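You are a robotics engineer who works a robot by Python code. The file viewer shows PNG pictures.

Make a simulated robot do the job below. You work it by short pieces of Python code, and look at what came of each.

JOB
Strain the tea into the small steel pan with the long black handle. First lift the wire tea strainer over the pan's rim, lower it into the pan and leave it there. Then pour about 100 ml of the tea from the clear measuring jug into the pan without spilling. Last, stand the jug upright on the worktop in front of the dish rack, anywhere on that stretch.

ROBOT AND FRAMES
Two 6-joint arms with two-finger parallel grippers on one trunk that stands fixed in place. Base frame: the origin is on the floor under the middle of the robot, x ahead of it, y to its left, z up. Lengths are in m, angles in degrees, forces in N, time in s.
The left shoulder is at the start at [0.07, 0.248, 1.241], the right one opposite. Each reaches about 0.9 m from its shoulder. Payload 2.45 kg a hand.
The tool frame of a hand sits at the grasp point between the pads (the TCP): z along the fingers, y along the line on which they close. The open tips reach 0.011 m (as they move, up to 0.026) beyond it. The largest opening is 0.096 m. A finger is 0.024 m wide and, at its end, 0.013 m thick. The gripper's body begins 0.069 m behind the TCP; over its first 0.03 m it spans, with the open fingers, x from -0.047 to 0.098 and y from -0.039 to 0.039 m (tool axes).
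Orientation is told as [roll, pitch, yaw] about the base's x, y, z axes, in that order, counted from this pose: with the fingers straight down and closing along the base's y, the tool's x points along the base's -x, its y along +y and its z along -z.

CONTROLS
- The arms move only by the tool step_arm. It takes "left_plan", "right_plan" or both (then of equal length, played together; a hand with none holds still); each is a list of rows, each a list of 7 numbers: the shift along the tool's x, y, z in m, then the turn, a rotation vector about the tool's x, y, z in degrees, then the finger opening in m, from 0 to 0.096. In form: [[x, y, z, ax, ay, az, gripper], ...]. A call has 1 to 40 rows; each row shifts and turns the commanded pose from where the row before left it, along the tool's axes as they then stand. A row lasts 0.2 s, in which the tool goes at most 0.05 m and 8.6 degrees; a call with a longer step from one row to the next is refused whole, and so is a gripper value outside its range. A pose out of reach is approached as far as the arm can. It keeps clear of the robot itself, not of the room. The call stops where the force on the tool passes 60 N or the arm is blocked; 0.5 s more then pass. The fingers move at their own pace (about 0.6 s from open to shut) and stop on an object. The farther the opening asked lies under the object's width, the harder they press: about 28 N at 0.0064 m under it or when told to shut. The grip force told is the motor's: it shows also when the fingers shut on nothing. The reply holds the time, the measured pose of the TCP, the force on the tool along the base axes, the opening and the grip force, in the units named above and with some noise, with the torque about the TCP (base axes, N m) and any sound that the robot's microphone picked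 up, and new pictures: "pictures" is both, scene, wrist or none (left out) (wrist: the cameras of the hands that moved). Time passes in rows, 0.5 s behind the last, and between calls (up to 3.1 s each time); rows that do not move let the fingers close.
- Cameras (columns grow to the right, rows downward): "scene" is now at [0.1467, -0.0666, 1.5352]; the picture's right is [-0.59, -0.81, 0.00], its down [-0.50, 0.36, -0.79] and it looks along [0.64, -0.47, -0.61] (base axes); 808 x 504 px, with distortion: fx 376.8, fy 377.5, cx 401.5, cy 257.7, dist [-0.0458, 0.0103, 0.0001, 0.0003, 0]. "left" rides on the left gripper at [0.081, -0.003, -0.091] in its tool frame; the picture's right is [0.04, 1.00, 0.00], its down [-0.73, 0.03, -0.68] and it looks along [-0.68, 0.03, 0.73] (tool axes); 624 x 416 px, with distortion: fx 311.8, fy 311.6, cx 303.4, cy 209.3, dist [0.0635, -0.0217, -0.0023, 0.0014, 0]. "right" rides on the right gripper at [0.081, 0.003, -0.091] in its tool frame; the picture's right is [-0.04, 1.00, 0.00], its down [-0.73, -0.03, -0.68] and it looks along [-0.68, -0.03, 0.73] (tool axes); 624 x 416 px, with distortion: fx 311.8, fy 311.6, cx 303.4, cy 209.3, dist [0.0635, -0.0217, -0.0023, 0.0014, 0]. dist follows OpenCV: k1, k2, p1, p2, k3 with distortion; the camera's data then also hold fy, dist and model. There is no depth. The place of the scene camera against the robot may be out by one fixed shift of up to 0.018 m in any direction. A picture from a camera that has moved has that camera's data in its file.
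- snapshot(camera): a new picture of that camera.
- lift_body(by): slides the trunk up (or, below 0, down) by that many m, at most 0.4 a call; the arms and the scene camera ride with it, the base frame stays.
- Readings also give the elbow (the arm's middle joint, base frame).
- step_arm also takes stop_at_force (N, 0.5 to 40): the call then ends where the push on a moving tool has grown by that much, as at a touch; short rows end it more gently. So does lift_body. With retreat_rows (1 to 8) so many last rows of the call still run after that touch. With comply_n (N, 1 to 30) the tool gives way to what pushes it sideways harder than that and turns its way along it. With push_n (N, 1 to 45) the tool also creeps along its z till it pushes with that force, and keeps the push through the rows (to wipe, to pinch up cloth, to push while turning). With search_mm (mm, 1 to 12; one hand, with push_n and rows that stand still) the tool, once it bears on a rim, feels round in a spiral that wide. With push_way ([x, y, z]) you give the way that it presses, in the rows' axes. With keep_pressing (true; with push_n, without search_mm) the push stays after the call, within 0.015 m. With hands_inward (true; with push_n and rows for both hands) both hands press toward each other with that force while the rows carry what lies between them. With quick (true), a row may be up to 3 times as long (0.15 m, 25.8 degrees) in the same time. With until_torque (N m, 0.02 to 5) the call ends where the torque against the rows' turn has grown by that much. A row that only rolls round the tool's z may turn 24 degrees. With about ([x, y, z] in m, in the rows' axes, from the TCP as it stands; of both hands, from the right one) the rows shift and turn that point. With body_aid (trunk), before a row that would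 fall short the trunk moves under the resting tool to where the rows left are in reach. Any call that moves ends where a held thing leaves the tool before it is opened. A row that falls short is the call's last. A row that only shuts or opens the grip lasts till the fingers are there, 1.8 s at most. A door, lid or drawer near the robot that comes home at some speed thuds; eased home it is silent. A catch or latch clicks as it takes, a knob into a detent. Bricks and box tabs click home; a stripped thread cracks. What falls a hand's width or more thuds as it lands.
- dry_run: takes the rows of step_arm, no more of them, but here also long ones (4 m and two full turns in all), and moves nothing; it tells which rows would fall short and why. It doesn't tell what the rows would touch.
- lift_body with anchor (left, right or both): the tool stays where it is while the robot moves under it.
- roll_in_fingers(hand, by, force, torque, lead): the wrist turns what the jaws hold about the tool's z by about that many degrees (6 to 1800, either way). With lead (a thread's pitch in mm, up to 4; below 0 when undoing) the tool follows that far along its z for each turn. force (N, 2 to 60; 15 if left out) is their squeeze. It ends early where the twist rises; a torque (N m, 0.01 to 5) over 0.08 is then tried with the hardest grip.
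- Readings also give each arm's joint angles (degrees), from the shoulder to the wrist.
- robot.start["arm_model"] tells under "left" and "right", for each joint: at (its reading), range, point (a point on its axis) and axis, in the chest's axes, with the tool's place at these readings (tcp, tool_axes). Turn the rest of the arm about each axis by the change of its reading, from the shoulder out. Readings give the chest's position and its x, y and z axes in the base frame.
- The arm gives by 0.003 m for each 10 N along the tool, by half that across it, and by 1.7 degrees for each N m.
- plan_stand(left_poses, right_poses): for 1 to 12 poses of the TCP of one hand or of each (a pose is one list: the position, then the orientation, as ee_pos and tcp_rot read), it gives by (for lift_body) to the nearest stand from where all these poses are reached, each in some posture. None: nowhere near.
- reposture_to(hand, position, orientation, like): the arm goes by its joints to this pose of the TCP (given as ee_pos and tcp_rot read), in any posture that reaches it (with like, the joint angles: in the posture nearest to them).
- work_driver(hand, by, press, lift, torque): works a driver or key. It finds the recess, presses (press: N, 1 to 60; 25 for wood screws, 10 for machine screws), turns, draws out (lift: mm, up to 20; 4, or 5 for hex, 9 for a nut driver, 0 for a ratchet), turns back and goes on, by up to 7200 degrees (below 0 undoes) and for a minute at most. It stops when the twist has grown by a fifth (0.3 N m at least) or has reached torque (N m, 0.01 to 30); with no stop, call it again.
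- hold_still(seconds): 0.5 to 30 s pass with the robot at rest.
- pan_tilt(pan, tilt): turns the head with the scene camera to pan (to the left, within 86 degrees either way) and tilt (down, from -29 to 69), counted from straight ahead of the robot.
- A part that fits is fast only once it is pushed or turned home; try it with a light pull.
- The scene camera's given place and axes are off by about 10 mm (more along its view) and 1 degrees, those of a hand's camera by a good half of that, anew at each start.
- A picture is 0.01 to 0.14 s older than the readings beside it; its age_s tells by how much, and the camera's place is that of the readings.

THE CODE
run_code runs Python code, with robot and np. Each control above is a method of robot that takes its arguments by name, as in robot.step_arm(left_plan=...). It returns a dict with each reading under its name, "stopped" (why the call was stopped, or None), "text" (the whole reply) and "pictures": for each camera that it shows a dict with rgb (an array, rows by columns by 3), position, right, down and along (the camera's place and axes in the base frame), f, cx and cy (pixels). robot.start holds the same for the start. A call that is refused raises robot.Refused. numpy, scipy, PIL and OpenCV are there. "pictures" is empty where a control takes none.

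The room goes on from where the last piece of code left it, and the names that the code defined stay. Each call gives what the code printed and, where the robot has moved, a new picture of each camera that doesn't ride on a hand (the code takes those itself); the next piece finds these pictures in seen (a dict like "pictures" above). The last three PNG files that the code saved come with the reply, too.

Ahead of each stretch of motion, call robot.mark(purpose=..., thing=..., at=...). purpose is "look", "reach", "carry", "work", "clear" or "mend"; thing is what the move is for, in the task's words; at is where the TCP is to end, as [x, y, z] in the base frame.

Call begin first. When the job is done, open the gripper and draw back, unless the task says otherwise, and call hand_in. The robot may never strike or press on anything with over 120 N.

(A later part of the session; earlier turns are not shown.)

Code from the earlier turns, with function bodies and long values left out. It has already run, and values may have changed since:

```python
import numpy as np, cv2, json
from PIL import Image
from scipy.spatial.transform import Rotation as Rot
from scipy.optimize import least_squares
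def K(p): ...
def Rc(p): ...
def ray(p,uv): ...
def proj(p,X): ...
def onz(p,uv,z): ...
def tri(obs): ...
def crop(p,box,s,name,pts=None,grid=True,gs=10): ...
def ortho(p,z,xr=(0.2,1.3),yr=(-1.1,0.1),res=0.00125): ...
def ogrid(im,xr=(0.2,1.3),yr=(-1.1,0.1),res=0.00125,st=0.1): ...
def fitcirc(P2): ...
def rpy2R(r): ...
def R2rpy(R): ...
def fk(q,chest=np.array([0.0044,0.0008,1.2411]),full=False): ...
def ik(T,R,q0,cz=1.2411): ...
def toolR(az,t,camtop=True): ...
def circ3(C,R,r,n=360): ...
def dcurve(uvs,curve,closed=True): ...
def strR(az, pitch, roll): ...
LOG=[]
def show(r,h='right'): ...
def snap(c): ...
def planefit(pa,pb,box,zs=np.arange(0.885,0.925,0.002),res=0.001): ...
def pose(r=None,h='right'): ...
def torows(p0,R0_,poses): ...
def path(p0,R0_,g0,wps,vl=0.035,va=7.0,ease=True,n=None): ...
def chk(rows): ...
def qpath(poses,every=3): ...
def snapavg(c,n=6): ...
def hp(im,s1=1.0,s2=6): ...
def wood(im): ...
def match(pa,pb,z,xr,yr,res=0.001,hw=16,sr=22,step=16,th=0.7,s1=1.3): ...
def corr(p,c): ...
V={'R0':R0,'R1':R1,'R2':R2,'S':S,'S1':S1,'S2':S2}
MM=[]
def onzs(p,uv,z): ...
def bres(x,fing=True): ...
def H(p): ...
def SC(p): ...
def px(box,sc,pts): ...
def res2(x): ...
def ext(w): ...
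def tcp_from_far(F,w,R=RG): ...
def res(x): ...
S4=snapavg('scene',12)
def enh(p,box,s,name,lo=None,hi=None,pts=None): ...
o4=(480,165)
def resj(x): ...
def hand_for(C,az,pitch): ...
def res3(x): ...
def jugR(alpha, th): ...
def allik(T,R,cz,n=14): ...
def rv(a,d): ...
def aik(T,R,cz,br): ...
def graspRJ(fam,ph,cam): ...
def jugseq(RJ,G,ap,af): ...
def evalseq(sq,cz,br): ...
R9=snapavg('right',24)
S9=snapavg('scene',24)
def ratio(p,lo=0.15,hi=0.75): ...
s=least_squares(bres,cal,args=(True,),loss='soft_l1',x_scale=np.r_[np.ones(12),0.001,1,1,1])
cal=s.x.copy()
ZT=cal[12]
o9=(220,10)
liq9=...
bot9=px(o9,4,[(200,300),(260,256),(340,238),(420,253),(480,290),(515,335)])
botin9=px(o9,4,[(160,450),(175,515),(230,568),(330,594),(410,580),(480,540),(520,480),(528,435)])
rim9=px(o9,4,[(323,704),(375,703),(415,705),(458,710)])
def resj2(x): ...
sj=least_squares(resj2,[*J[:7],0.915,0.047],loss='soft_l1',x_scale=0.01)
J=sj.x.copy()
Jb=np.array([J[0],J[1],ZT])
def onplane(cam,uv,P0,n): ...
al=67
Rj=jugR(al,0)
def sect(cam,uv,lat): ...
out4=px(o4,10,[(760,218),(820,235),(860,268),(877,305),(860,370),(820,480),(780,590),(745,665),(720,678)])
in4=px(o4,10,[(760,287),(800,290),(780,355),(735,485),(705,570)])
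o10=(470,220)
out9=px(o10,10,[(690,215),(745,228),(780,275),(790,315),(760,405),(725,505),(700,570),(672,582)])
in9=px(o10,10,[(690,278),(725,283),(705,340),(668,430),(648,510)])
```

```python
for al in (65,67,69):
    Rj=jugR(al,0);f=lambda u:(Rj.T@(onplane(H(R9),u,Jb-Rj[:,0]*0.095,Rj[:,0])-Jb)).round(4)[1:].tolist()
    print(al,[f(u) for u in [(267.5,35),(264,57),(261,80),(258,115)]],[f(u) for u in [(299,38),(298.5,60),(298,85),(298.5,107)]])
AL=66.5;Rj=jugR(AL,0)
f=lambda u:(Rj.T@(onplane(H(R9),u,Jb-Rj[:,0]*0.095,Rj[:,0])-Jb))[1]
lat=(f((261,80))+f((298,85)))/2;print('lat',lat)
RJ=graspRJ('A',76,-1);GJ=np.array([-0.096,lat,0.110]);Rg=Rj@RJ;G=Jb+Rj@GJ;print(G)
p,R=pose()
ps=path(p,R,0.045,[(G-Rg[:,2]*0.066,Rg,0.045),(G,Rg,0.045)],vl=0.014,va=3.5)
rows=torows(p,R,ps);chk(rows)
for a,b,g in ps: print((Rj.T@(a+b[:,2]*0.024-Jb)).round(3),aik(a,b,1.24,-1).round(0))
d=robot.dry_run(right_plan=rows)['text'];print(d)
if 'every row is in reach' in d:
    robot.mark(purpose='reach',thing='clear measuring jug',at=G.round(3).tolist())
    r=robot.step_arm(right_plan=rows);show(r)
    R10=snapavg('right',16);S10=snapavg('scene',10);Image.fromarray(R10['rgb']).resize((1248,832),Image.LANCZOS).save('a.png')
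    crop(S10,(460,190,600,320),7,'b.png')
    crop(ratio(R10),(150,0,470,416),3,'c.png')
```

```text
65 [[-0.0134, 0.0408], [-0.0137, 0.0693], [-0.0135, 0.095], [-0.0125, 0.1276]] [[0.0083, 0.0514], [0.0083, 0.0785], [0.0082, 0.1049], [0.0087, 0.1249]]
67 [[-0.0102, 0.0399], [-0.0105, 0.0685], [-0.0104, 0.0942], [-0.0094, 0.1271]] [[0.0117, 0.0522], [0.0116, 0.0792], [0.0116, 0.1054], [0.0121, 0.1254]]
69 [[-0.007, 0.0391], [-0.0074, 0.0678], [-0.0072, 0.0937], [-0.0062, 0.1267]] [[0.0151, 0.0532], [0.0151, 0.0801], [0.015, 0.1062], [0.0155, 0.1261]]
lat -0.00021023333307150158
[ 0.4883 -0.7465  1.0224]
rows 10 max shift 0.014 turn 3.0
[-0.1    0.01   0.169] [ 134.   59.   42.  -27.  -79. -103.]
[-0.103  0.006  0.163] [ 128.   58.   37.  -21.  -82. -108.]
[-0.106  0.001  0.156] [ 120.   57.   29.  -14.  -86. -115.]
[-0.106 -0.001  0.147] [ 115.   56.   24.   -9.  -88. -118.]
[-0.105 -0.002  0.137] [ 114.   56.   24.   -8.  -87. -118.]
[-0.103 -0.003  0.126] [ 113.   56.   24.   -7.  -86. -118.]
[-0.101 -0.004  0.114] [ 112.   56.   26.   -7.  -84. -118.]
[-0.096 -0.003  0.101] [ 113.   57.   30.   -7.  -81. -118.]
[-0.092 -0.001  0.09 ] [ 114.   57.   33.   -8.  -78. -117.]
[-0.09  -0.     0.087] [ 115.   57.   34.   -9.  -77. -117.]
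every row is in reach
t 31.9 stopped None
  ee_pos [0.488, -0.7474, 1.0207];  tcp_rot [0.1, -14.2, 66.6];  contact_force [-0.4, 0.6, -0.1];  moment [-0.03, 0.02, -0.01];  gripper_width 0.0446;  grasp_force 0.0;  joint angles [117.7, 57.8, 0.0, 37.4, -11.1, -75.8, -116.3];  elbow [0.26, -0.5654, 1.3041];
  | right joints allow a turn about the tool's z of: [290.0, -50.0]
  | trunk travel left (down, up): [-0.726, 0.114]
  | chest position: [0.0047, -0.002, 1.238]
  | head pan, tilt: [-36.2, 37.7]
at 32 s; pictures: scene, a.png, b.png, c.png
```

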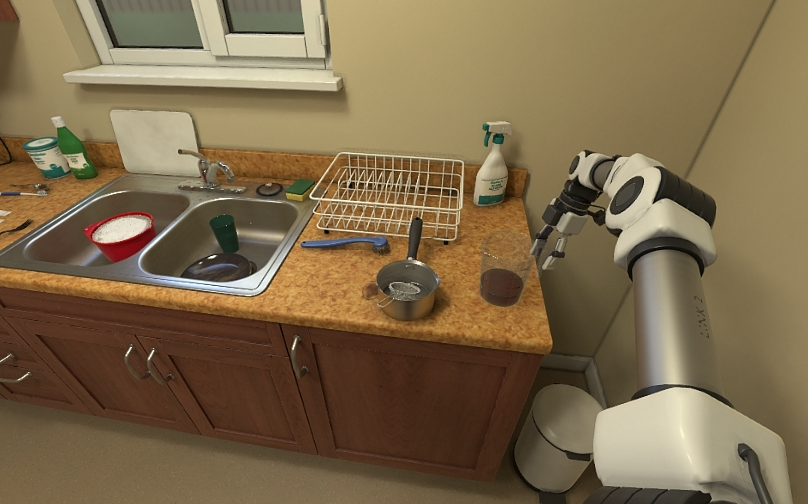

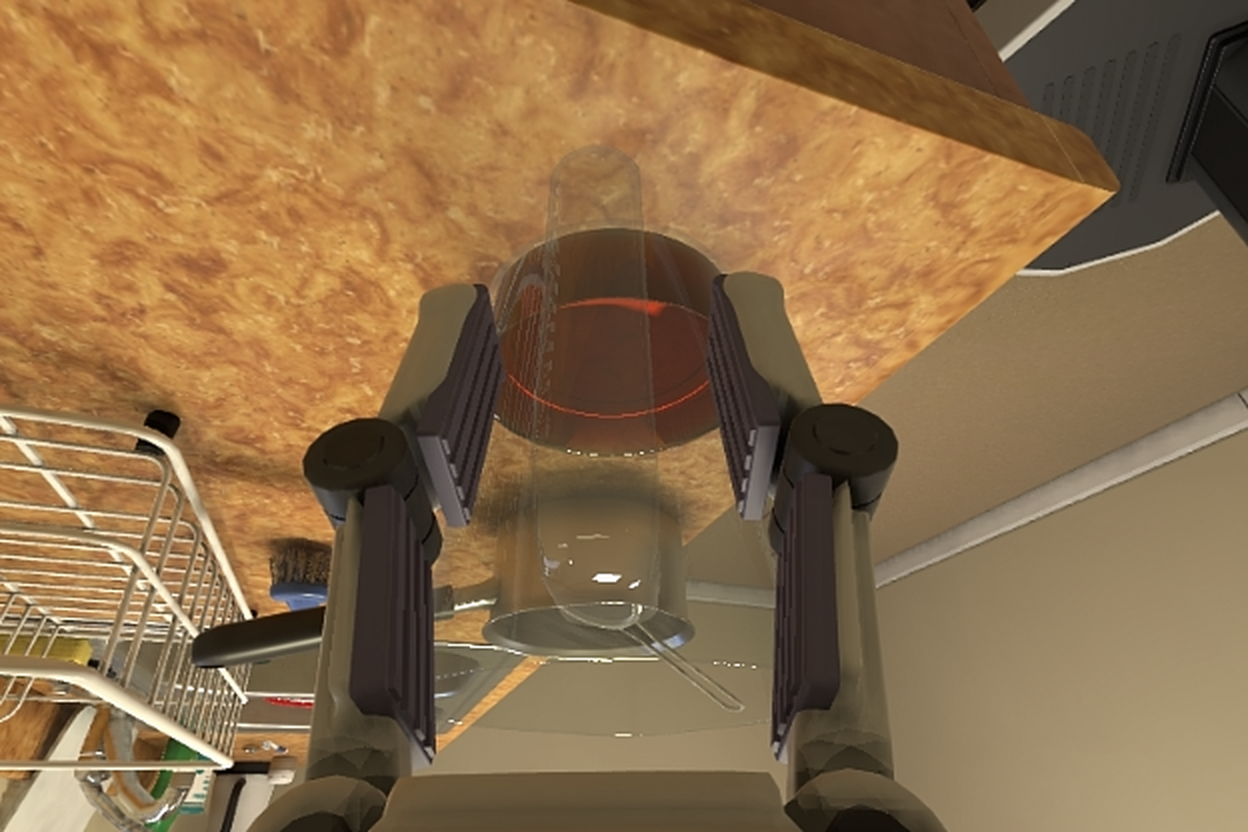

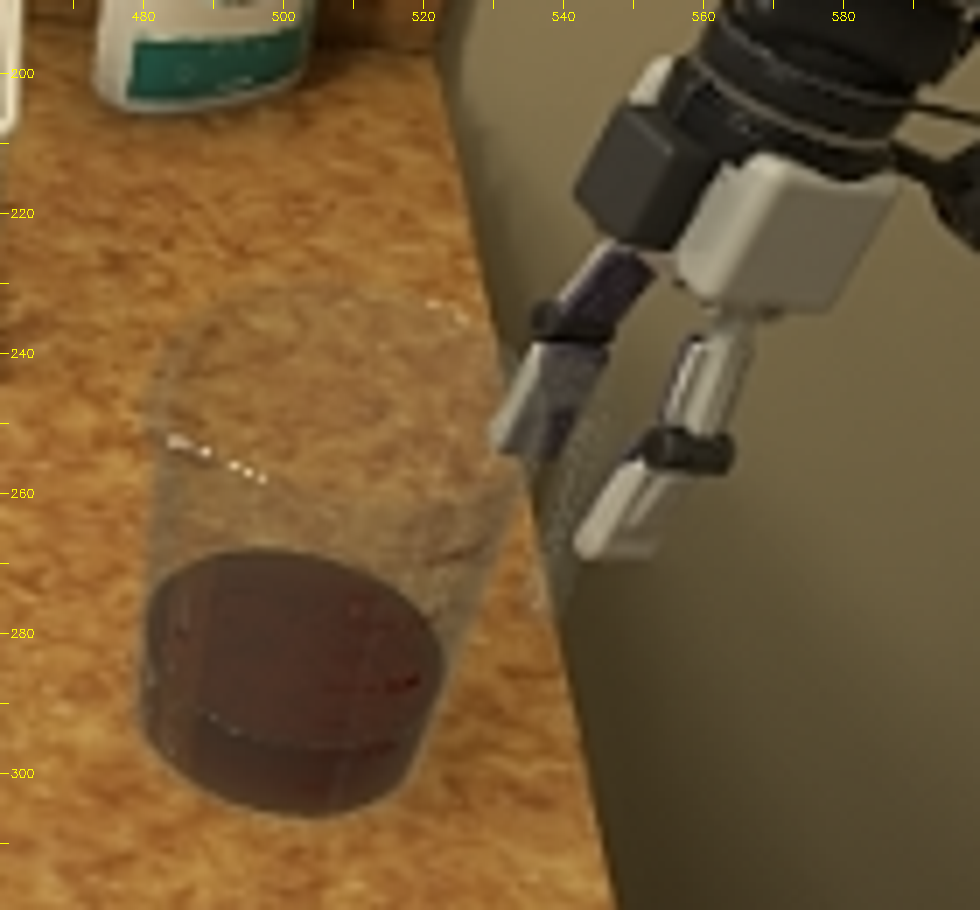

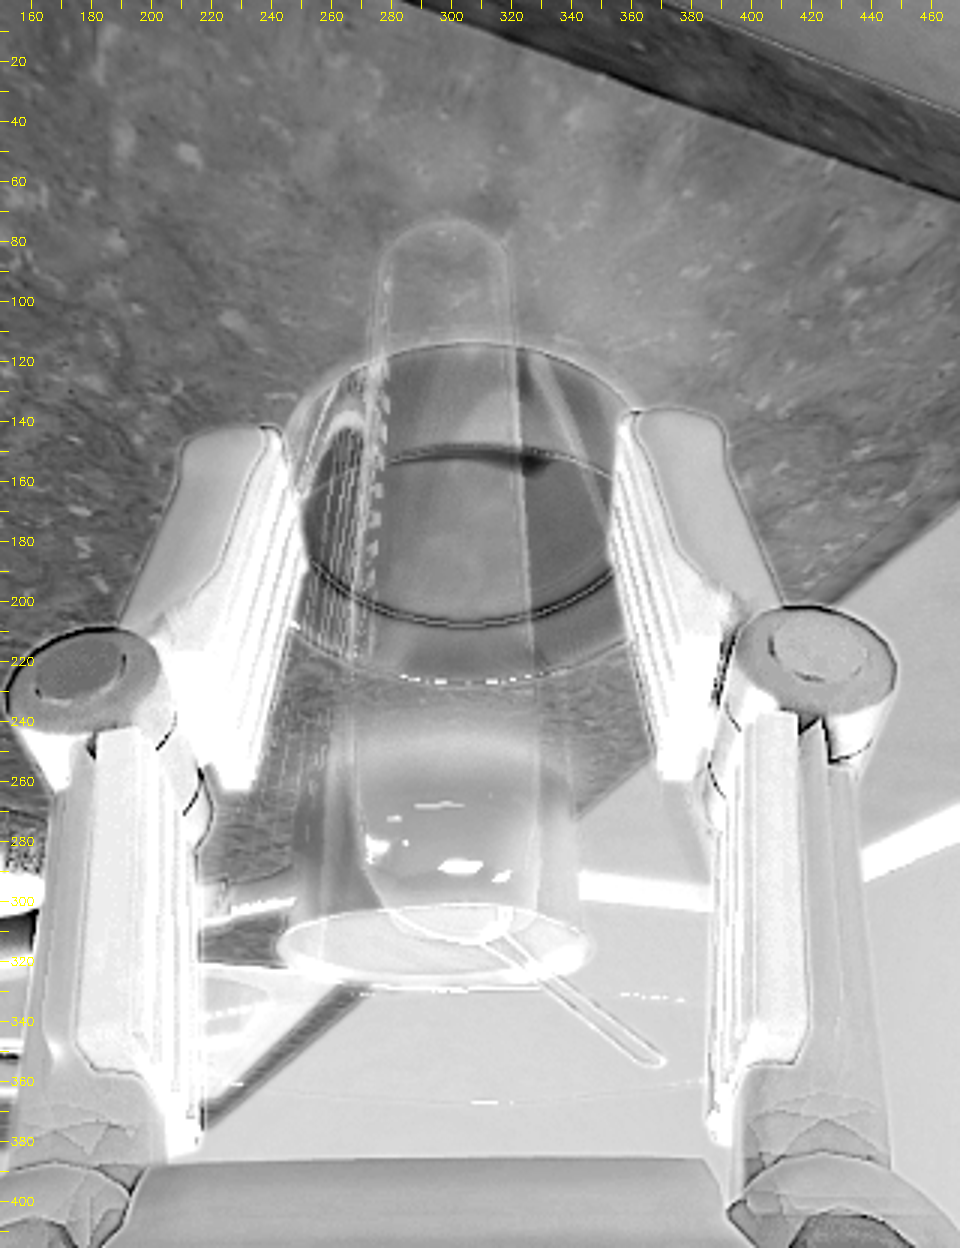

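```python
p,R=pose()
X,e=tri([(H(R9),(284,24)),(H(R10),(298.5,73))]);print('handle end',Rj.T@(X-Jb),e)
X,e=tri([(H(R9),(314.5,279)),(H(R10),(311.5,367))]);print('spout',Rj.T@(X-Jb),e)
X,e=tri([(H(R9),(314.5,279)),(H(R10),(311.5,367)),(SC(S9),(479.5,249.5)),(SC(S4),(490.3,191))]);print('spout',Rj.T@(X-Jb),e)
f=lambda u:(R.T@(onplane(H(R10),u,Jb-Rj[:,0]*0.095,Rj[:,0])-p)).round(4).tolist()
print([f(u) for u in [(274.5,100),(271.5,150),(268.5,200)]],[f(u) for u in [(321,100),(323.5,150),(326,200)]])
print('TCP in jug frame',Rj.T@(p-Jb))
o11=(150,0)
liq10=px(o11,3,[(300,625),(350,658),(400,675),(470,683),(540,674),(600,652),(390,454),(460,443),(530,448),(600,470)])
botin10=px(o11,3,[(312,562),(360,600),(410,618),(470,625),(540,614),(600,580),(330,390),(400,352),(470,341),(540,349),(600,382)])
print('liq',[fitcirc([onz(H(R10),u,z) for u in liq10]) for z in (0.946,0.95,0.954)])
print('bot',[fitcirc([onz(H(R10),u,z) for u in botin10]) for z in (0.912,0.915,0.918)])
I3=np.eye(3)
def jugpts(Jb,Rj,zs=((0.003,0.047),(J[3]-ZT,0.050),(0.145,0.059)),n=90): return np.vstack([circ3(Jb+Rj[:,2]*z,Rj,r,n) for z,r in zs])
crop(R10,(200,90,420,390),4,'a.png',proj(H(R10),jugpts(Jb,Rj)))
crop(R9,(220,50,400,300),4,'b.png',proj(H(R9),jugpts(Jb,Rj)))
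```

```text
handle end [-0.0966  0.0002  0.0324] [0.00035314341398977355, 0.00035314341398947886]
spout [ 0.0655 -0.0013  0.1468] [0.001421370232290212, 0.001421370232290181]
spout [ 0.0707 -0.0013  0.1451] [0.0019414685571515855, 0.0014926895534719989, 0.0018906035675524864, 0.0010280471350528543]
[[0.0125, -0.0113, 0.0569], [0.0046, -0.0112, 0.026], [-0.0016, -0.011, 0.0012]] [[0.0121, 0.0107, 0.0556], [0.0043, 0.0107, 0.025], [-0.0019, 0.0107, 0.0004]]
TCP in jug frame [-0.0969 -0.0003  0.1083]
liq [(array([ 0.5283, -0.6536]), np.float64(0.051), np.float64(0.0003)), (array([ 0.5259, -0.6587]), np.float64(0.0496), np.float64(0.0003)), (array([ 0.5235, -0.6637]), np.float64(0.0481), np.float64(0.0003))]
bot [(array([ 0.5328, -0.644 ]), np.float64(0.0581), np.float64(0.0021)), (array([ 0.5312, -0.6472]), np.float64(0.0572), np.float64(0.002)), (array([ 0.5297, -0.6504]), np.float64(0.0562), np.float64(0.002))]
at 32 s; pictures: a.png, b.png
```

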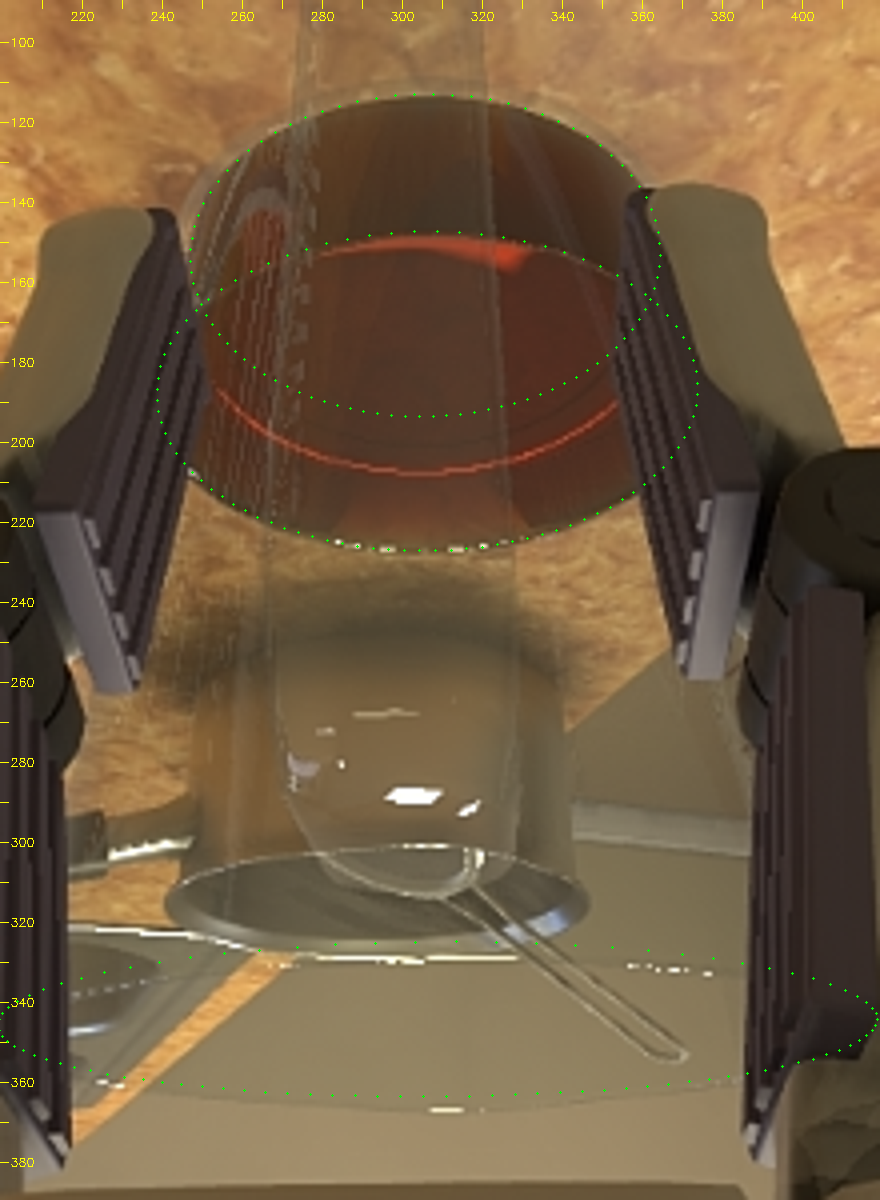

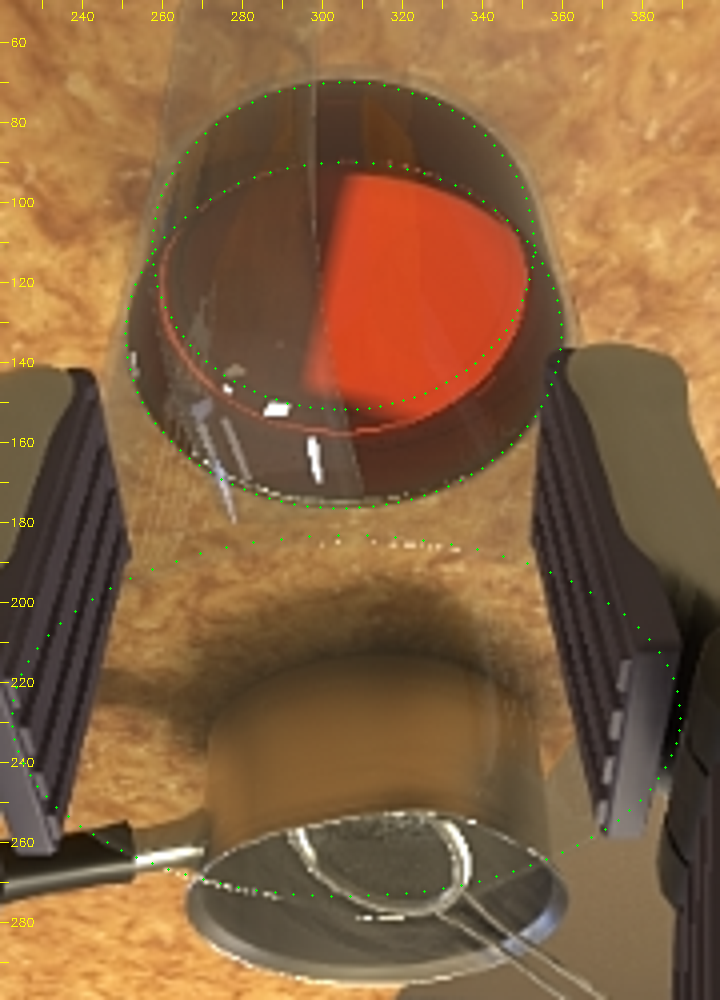

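```python
r=robot.step_arm(right_plan=[[0,0,0,0,0,0,0.008]]+[[0,0,0,0,0,0,0.008]]*2);show(r);print([l for l in r['text'].split('\n') if 'mean' in l]);print([k for k in r.keys()])
R11=snapavg('right',12)
pg,Rg_=pose();GJ_=Rj.T@(pg-Jb);RJ_=Rj.T@Rg_;print(GJ_,RJ_)
assert 0.012<r['right_gripper_width']<0.028
robot.mark(purpose='carry',thing='clear measuring jug',at=[0.59,-0.57,1.15])
ps=path(pg,Rg_,0.008,[(pg+[0,0,0.025],Rg_,0.008)],vl=0.007)
rows=torows(pg,Rg_,ps)+[[0,0,0,0,0,0,0.008]]*4
r=robot.step_arm(right_plan=rows);show(r);print(r['text'])
R12=snapavg('right',12);S12=snapavg('scene',10)
Image.fromarray(np.hstack([R11['rgb'][60:400,180:440],R12['rgb'][60:400,180:440]])).resize((1560,1020),Image.BICUBIC).save('a.png')
crop(S12,(460,190,600,320),7,'b.png')
```

```text
t 33.1 stopped None
  ee_pos [0.4885, -0.7486, 1.0204];  tcp_rot [0.0, -14.2, 66.6];  contact_force [-0.9, 0.0, 0.5];  moment [-0.03, -0.05, 0.04];  gripper_width 0.0221;  grasp_force 28.0;  joint angles [117.1, 57.7, 0.0, 36.8, -10.5, -76.0, -116.6];  elbow [0.2631, -0.5674, 1.3029];
  | right joints allow a turn about the tool's z of: [290.0, -50.0]
  | trunk travel left (down, up): [-0.726, 0.114]
  | chest position: [0.0047, -0.002, 1.238]
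  | head pan, tilt: [-36.2, 37.7]
['left_mean force: [-0.06, 0.08, -0.03]', 'right_mean force: [-0.58, -0.13, 0.25]']
['stopped', 'text', 'time_s', 'left_ee_pos', 'left_tcp_rot', 'left_contact_force', 'left_mean force', 'left_moment', 'left_gripper_width', 'left_grasp_force', 'left_joint angles', 'left_elbow', 'right_ee_pos', 'right_tcp_rot', 'right_contact_force', 'right_mean force', 'right_moment', 'right_gripper_width', 'right_grasp_force', 'right_joint angles', 'right_elbow', "right joints allow a turn about the tool's z of", 'trunk travel left (down, up)', 'chest position', 'chest axes', 'head pan, tilt', 'pictures']
[-0.0978 -0.0013  0.108 ] [[-0.9694 -0.0017  0.2453]
 [-0.0017  1.      0.0004]
 [-0.2453  0.     -0.9694]]
t 35.5 stopped None
  ee_pos [0.4878, -0.7472, 1.0463];  tcp_rot [0.2, -14.2, 66.6];  contact_force [0.5, 0.3, 0.2];  moment [-0.1, 0.06, -0.02];  gripper_width 0.0209;  grasp_force 27.6;  joint angles [121.5, 57.8, 0.0, 37.8, -14.1, -77.9, -114.7];  elbow [0.2582, -0.5668, 1.3192];
  | right joints allow a turn about the tool's z of: [280.0, -50.0]
  | trunk travel left (down, up): [-0.726, 0.114]
  | chest position: [0.0048, -0.002, 1.238]
  | head pan, tilt: [-36.2, 37.7]
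time_s: 35.5
left_ee_pos: [0.5631, 0.247, 1.2664]
left_tcp_rot: [0.1, 0.1, 0.0]
left_contact_force: [-0.2, -0.1, 0.3]
left_mean force: [-0.23, 0.22, 0.04]
left_moment: [-0.01, -0.01, 0.03]
left_gripper_width: 0.0961
left_grasp_force: 0.1
left_joint angles: [154.5, 0.2, 0.0, 87.2, -0.2, -67.2, 0.0]
left_elbow: [0.2609, 0.25, 1.5647]
right_ee_pos: [0.4878, -0.7472, 1.0463]
right_tcp_rot: [0.2, -14.2, 66.6]
right_contact_force: [0.5, 0.3, 0.2]
right_mean force: [-0.23, 0.01, -0.19]
right_moment: [-0.1, 0.06, -0.02]
right_gripper_width: 0.0209
right_grasp_force: 27.6
right_joint angles: [121.5, 57.8, 0.0, 37.8, -14.1, -77.9, -114.7]
right_elbow: [0.2582, -0.5668, 1.3192]
right joints allow a turn about the tool's z of: [280.0, -50.0]
trunk travel left (down, up): [-0.726, 0.114]
chest position: [0.0048, -0.002, 1.238]
chest axes: [[1.0, 0.0, -0.0035], [0.0, 1.0, 0.002], [0.0035, -0.002, 1.0]]
head pan, tilt: [-36.2, 37.7]
at 37 s; pictures: scene, a.png, b.png
```

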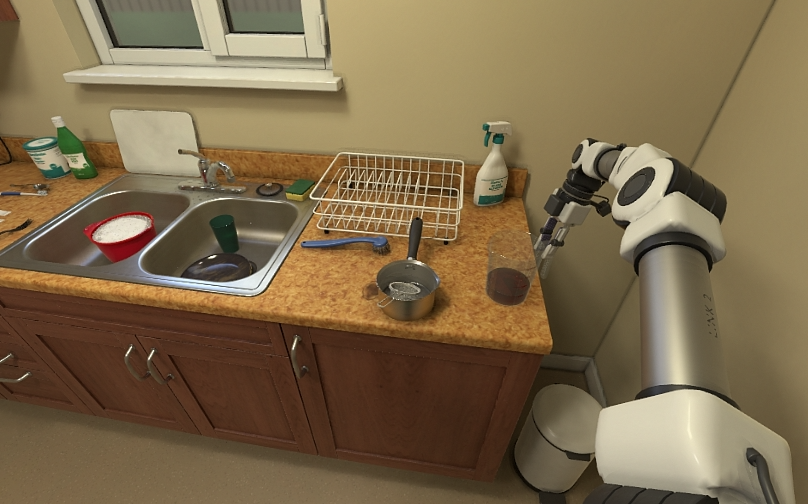

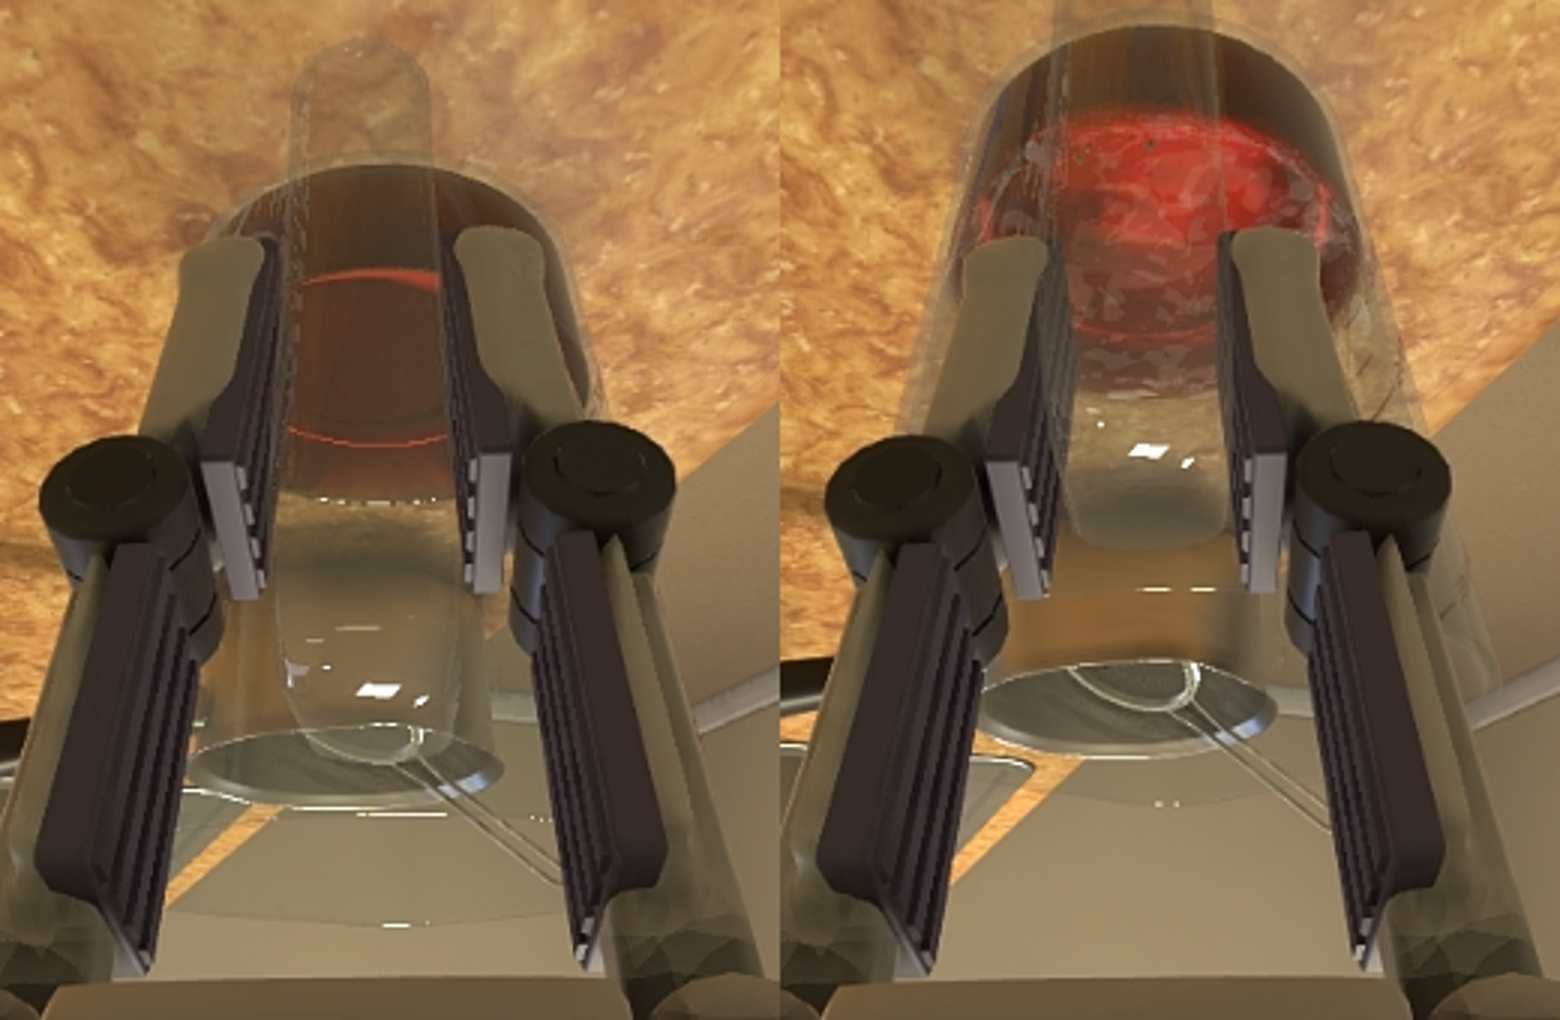

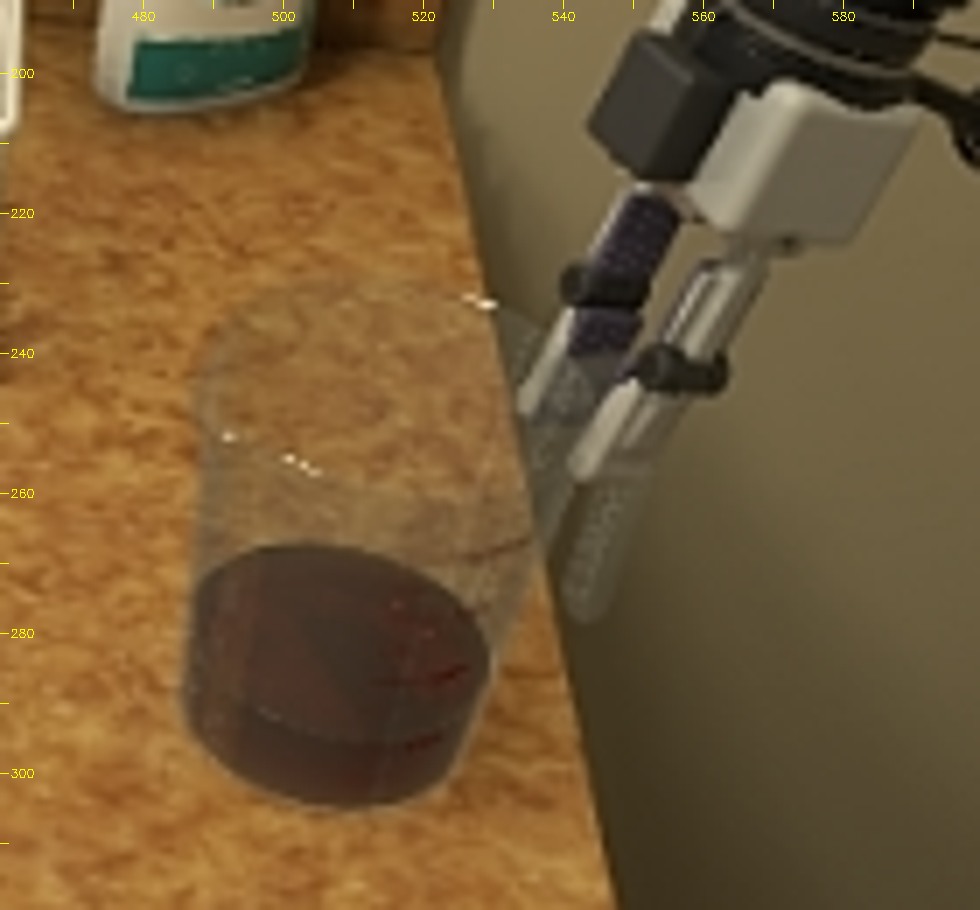

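```python
R13=snapavg('right',16);S13=snapavg('scene',16)
crop(R13,(200,30,420,350),4,'a.png')
crop(ratio(R13),(200,30,420,350),4,'b.png')
enh(S13,(475,220,570,315),10,'c.png')
```

```text
at 37 s; pictures: a.png, b.png, c.png
```

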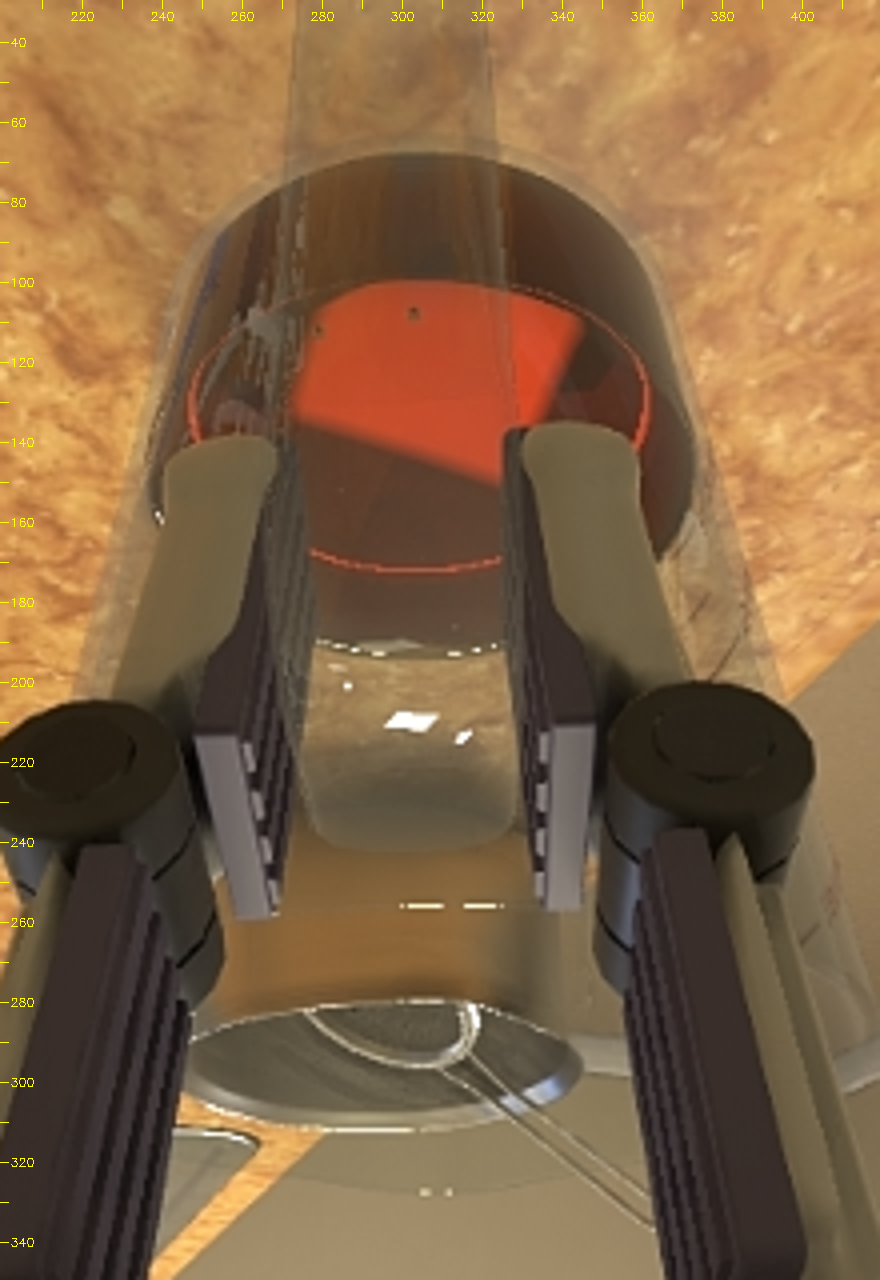

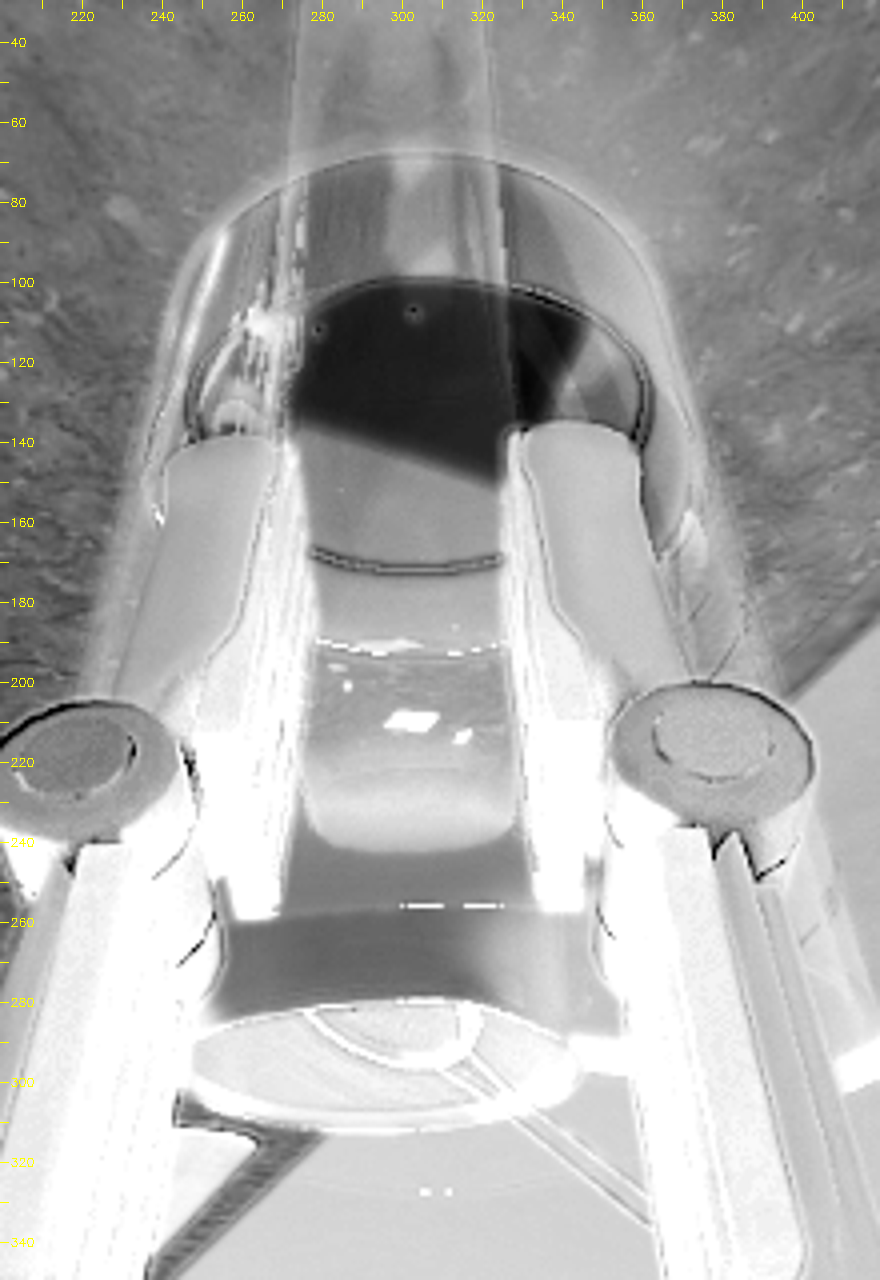

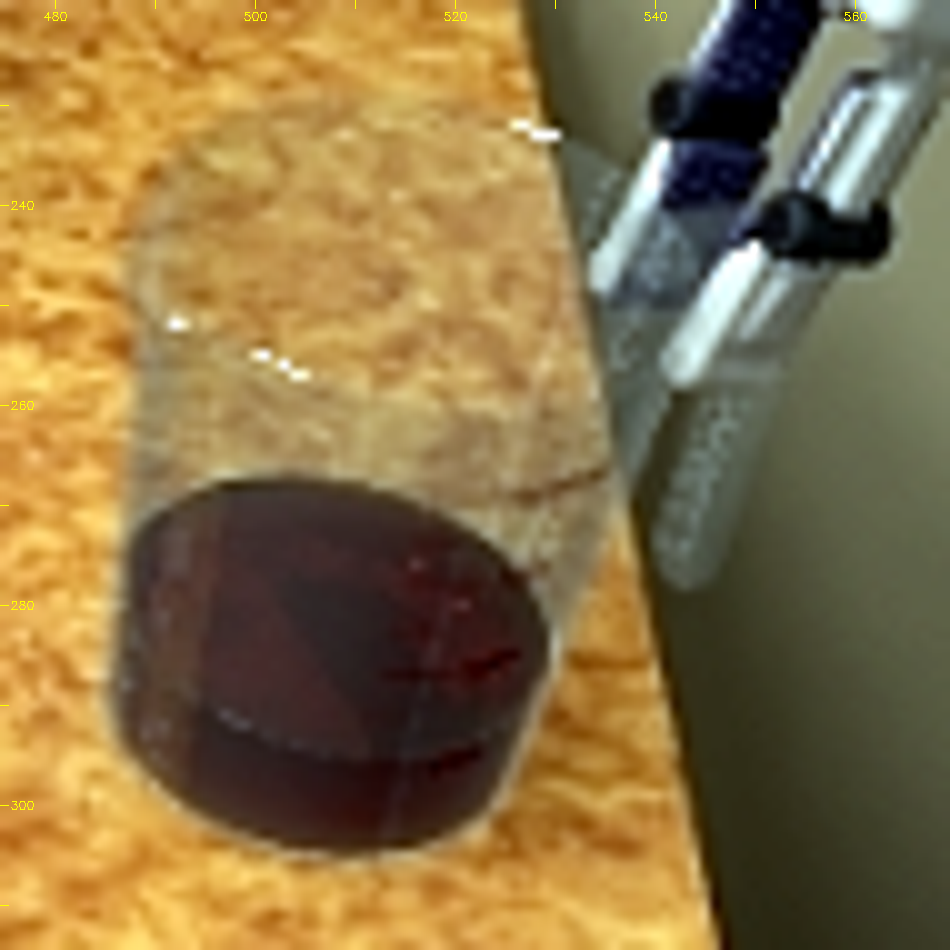

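```python
RB,ZB,RT,ZR=0.047,0.003,0.057,0.1462
def rin(z): return RB+(RT-RB)*(z-ZB)/(ZR-ZB)
LIPJ=np.array([0.069,-0.001,0.1462])
def liqcurve(B,Rj_,zl,n=120):
    a=np.linspace(0,2*np.pi,n,endpoint=False);d=np.outer(np.cos(a),Rj_[:,0])+np.outer(np.sin(a),Rj_[:,1]);k=(RT-RB)/(ZR-ZB);r0=RB-k*ZB
    z=(zl-B[2]-r0*d[:,2])/(Rj_[2,2]+k*d[:,2]);z=np.clip(z,ZB,ZR)
    return B+np.outer(z,Rj_[:,2])+d*(r0+k*z)[:,None]
def jpose(x): return np.array(x[:3]),Rot.from_euler('ZYX',x[3:6],degrees=True).as_matrix()
def fitjug(obs,x0,prior=None):
    def f(x):
        B,Rj_=jpose(x);o=[]
        for cam,kind,uv,w in obs:
            if kind=='lip': o+=list((proj(cam,B+Rj_@LIPJ)[0]-uv)*w);continue
            if kind=='hend': o+=list((proj(cam,B+Rj_@np.array([-0.0966,0.0002,0.0324]))[0]-uv)*w);continue
            c={'bin':lambda:circ3(B+Rj_[:,2]*ZB,Rj_,RB,120),'bout':lambda:circ3(B+Rj_[:,2]*0.002,Rj_,0.0493,120),'rim':lambda:circ3(B+Rj_[:,2]*ZR,Rj_,0.0582,120),'liq':lambda:liqcurve(B,Rj_,x[6])}[kind]()
            o+=list(dcurve(uv,proj(cam,c))*w)
        o+=[x[5]/1.0]
        if prior:o+=list(prior(x))
        return np.array(o)
    s=least_squares(f,x0,x_scale=[.01,.01,.01,5,5,5,.01],loss='soft_l1');return s
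o=(200,30);os_=(475,220)
obs=[(H(R13),'bin',px(o,4,[(225,235),(280,190),(350,160),(420,152),(500,165),(570,205),(615,255)]),1),
(H(R13),'liq',px(o,4,[(320,641),(380,654),(440,655),(495,646),(160,520),(148,470),(695,460),(680,525),(330,290),(420,278),(500,285),(570,305)]),1),
(H(R13),'rim',px(o,4,[(410,906),(490,906)]),1),(H(R13),'lip',np.array([308,327.7]),1),
(SC(S13),'bout',px(os_,10,[(107,700),(125,765),(190,822),(270,853),(350,862),(430,852),(485,825)]),1),
(SC(S13),'liq',px(os_,10,[(127,570),(150,515),(210,484),(285,474),(370,487),(450,520),(520,575),(549,640),(520,715),(440,750),(350,756),(235,718)]),1),
(SC(S13),'rim',px(os_,10,[(300,100),(400,103),(520,124),(545,134),(265,356),(300,374)]),1)]
sJ=fitjug(obs,[0.52,-0.67,ZT,66.5,0,0,0.95]);print(sJ.x,sJ.fun.round(1),'ZT',ZT)
B,Rn=jpose(sJ.x);p,R=pose();print('TCP in jug',Rn.T@(p-B),'tip centre',Rn.T@(p+R[:,2]*0.024-B),'moved',Rj.T@(B-Jb))
r=LOG[-1]
```

```text
[ 0.5196 -0.6741  0.9111 65.2796 -0.0491 -0.6329  0.9488] [-0.6 -0.2  0.4  0.4 -0.  -1.7 -2.6 -0.9 -0.4 -0.4 -0.7 -0.2  0.3  1.5  1.1 -0.4 -0.3 -0.   0.6  0.2 -0.1  0.   0.6 -0.3  0.1 -0.1 -0.5 -0.8 -0.6 -0.1  0.1
  1.   0.8  0.7  0.4  0.2  0.2  0.1 -0.  -0.4 -0.2 -0.6  0.1 -0.5 -0.1 -0.1  0.2  0.2 -0.6] ZT 0.9123583938028338
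TCP in jug [-0.0796 -0.0031  0.1352] tip centre [-0.0737 -0.0027  0.1119] moved [-0.0171 -0.0001 -0.0012]
at 37 s; pictures: none, as the robot has not moved
```

```python
r=robot.snapshot(camera='right');print([k for k in r.keys()]);print(r['text'])
r=robot.hold_still(seconds=1.5);show(r);print(r['right_mean force'],r['left_mean force'])
for l in LOG: print(l.get('time_s'),l['right_contact_force'],l['right_moment'],l['left_contact_force'],l['left_moment'])
```

```text
['stopped', 'text', 'taken', 'pictures']
taken
t 38.4 stopped None
  ee_pos [0.488, -0.7472, 1.0464];  tcp_rot [0.2, -14.2, 66.6];  contact_force [0.3, 0.9, 0.4];  moment [-0.05, 0.04, 0.01];  gripper_width 0.0209;  grasp_force 27.9;  joint angles [121.5, 57.8, 0.0, 37.8, -14.2, -77.8, -114.7];  elbow [0.2582, -0.5668, 1.3192];
  | trunk travel left (down, up): [-0.726, 0.114]
  | chest position: [0.0049, -0.0018, 1.238]
  | head pan, tilt: [-36.2, 37.7]
[0.23, 0.88, 0.32] [0.07, 0.19, -0.34]
2.4 [-0.6, -0.8, 0.9] [-0.03, 0.02, 0.04] [0.0, 0.2, 0.1] [0.03, 0.01, 0.0]
8.3 [0.3, -0.3, 0.3] [0.01, 0.01, 0.01] [0.7, -0.4, 0.2] [-0.02, -0.01, 0.04]
11.2 [0.7, -0.4, -0.2] [0.02, 0.02, -0.01] [-0.1, 0.1, 0.6] [-0.05, -0.01, 0.01]
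14.9 [0.1, 0.2, -0.4] [0.01, 0.0, 0.0] [-0.1, 0.3, 0.4] [-0.01, -0.03, 0.02]
19.6 [0.1, 0.3, -0.6] [0.01, 0.03, 0.02] [-0.5, -0.4, 0.4] [-0.02, 0.0, -0.01]
22.1 [0.6, 0.1, -0.6] [0.03, 0.0, 0.01] [-0.7, 0.1, -0.9] [0.01, -0.02, 0.0]
22.6 [-0.5, 0.2, -1.3] [0.01, 0.05, 0.03] [0.5, -0.5, -0.4] [0.03, -0.04, 0.01]
25.0 [0.6, -0.6, 0.3] [0.02, 0.0, -0.01] [0.2, 0.3, -0.1] [-0.02, 0.04, -0.03]
28.6 [0.1, 0.1, -0.3] [-0.01, 0.01, 0.03] [0.5, 0.0, -0.3] [0.0, -0.02, 0.01]
31.9 [-0.4, 0.6, -0.1] [-0.03, 0.02, -0.01] [-1.1, -0.2, -0.4] [0.0, 0.04, 0.01]
33.1 [-0.9, 0.0, 0.5] [-0.03, -0.05, 0.04] [0.5, -0.1, 0.0] [0.0, -0.04, -0.02]
35.5 [0.5, 0.3, 0.2] [-0.1, 0.06, -0.02] [-0.2, -0.1, 0.3] [-0.01, -0.01, 0.03]
38.4 [0.3, 0.9, 0.4] [-0.05, 0.04, 0.01] [-0.2, 0.6, 0.3] [0.04, 0.02, -0.04]
at 38 s; pictures: scene
```

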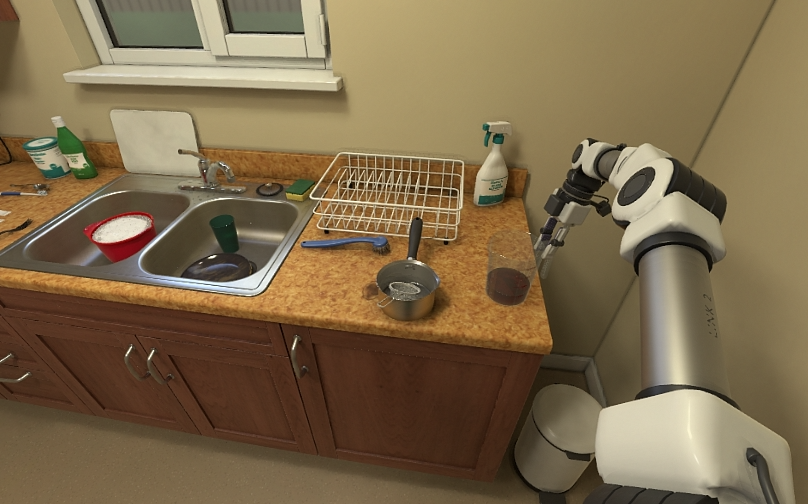

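```python
def fitjug2(obs,x0,w=1.0):
    return fitjug(obs,x0,prior=lambda x:[(x[2]-ZT)*2000*w,x[4]*3*w,x[5]*3*w,(x[3]-66.5)*1.0])
sJ=fitjug2(obs,sJ.x);print(sJ.x,np.abs(sJ.fun).max())
B1=np.array([sJ.x[0],sJ.x[1],ZT]);Rj1=jugR(sJ.x[3],0)
# hook top from the two hand views, in the jug's frame
def injug(cam,B,Rj_):
    q=dict(cam);q['position']=Rj_.T@(cam['position']-B)
    for k in('right','down','along'):q[k]=Rj_.T@np.array(cam[k])
    return q
print('hook/wall junction',tri([(injug(H(R10),Jb,Rj),(303,313)),(injug(H(R13),B1,Rj1),(302,242.3))]))
print('near rim',tri([(injug(H(R10),Jb,Rj),(303,329.5)),(injug(H(R13),B1,Rj1),(302,256.5))]))
p,R=pose();print('TCP in jug',Rj1.T@(p-B1))
Rh=jugR(66.6,0);cur=Rh.T@(p-B1);print(cur)
RJ=graspRJ('A',82,-1);GJ=np.array([-0.0702,cur[1],0.1245]);Rg=Rh@RJ;G=B1+Rh@GJ;print(G)
ps=[(p,R,0.034)]+path(p,R,0.034,[(G,Rg,0.034)],vl=0.006,va=2.5)
rows=torows(p,R,ps);chk(rows);print(np.array(rows))
robot.mark(purpose='mend',thing='clear measuring jug',at=G.round(3).tolist())
r=robot.step_arm(right_plan=rows);show(r)
R14=snapavg('right',12);S14=snapavg('scene',12)
crop(R14,(180,60,440,400),3,'a.png');enh(S14,(475,215,575,315),10,'c.png')
```

```text
[ 0.5192 -0.674   0.9113 66.2042 -0.107  -0.085   0.9489] 2.8883653552776307
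hook/wall junction (array([-0.0635,  0.0002,  0.1414]), [0.00019150729322127421, 0.00019150729322126866])
near rim (array([-0.0642,  0.0002,  0.1478]), [0.0001864440283608371, 0.00018644402836082835])
TCP in jug [-0.0795 -0.0009  0.134 ]
[-0.0795 -0.0004  0.134 ]
[ 0.4917 -0.7386  1.0369]
rows 6 max shift 0.003 turn 1.6
[[ 0.      0.      0.      0.      0.      0.      0.034 ]
 [-0.0008 -0.      0.0014  0.025   0.775   0.0014  0.034 ]
 [-0.0017 -0.      0.0029  0.05    1.55    0.0027  0.034 ]
 [-0.0018 -0.      0.0028  0.05    1.55    0.0027  0.034 ]
 [-0.0019 -0.      0.0028  0.05    1.55    0.0027  0.034 ]
 [-0.001  -0.      0.0014  0.025   0.775   0.0014  0.034 ]]
t 40.1 stopped None
  ee_pos [0.4908, -0.7375, 1.0372];  tcp_rot [-0.1, -8.0, 66.7];  contact_force [-0.2, 0.1, -1.1];  moment [0.02, -0.02, 0.02];  gripper_width 0.0342;  grasp_force 0.0;  joint angles [126.8, 57.5, 0.0, 47.3, -24.6, -70.1, -107.6];  elbow [0.2484, -0.5666, 1.3374];
  | right joints allow a turn about the tool's z of: [280.0, -60.0]
  | trunk travel left (down, up): [-0.726, 0.114]
  | chest position: [0.005, -0.0019, 1.238]
  | head pan, tilt: [-36.2, 37.7]
at 40 s; pictures: scene, a.png, c.png
```

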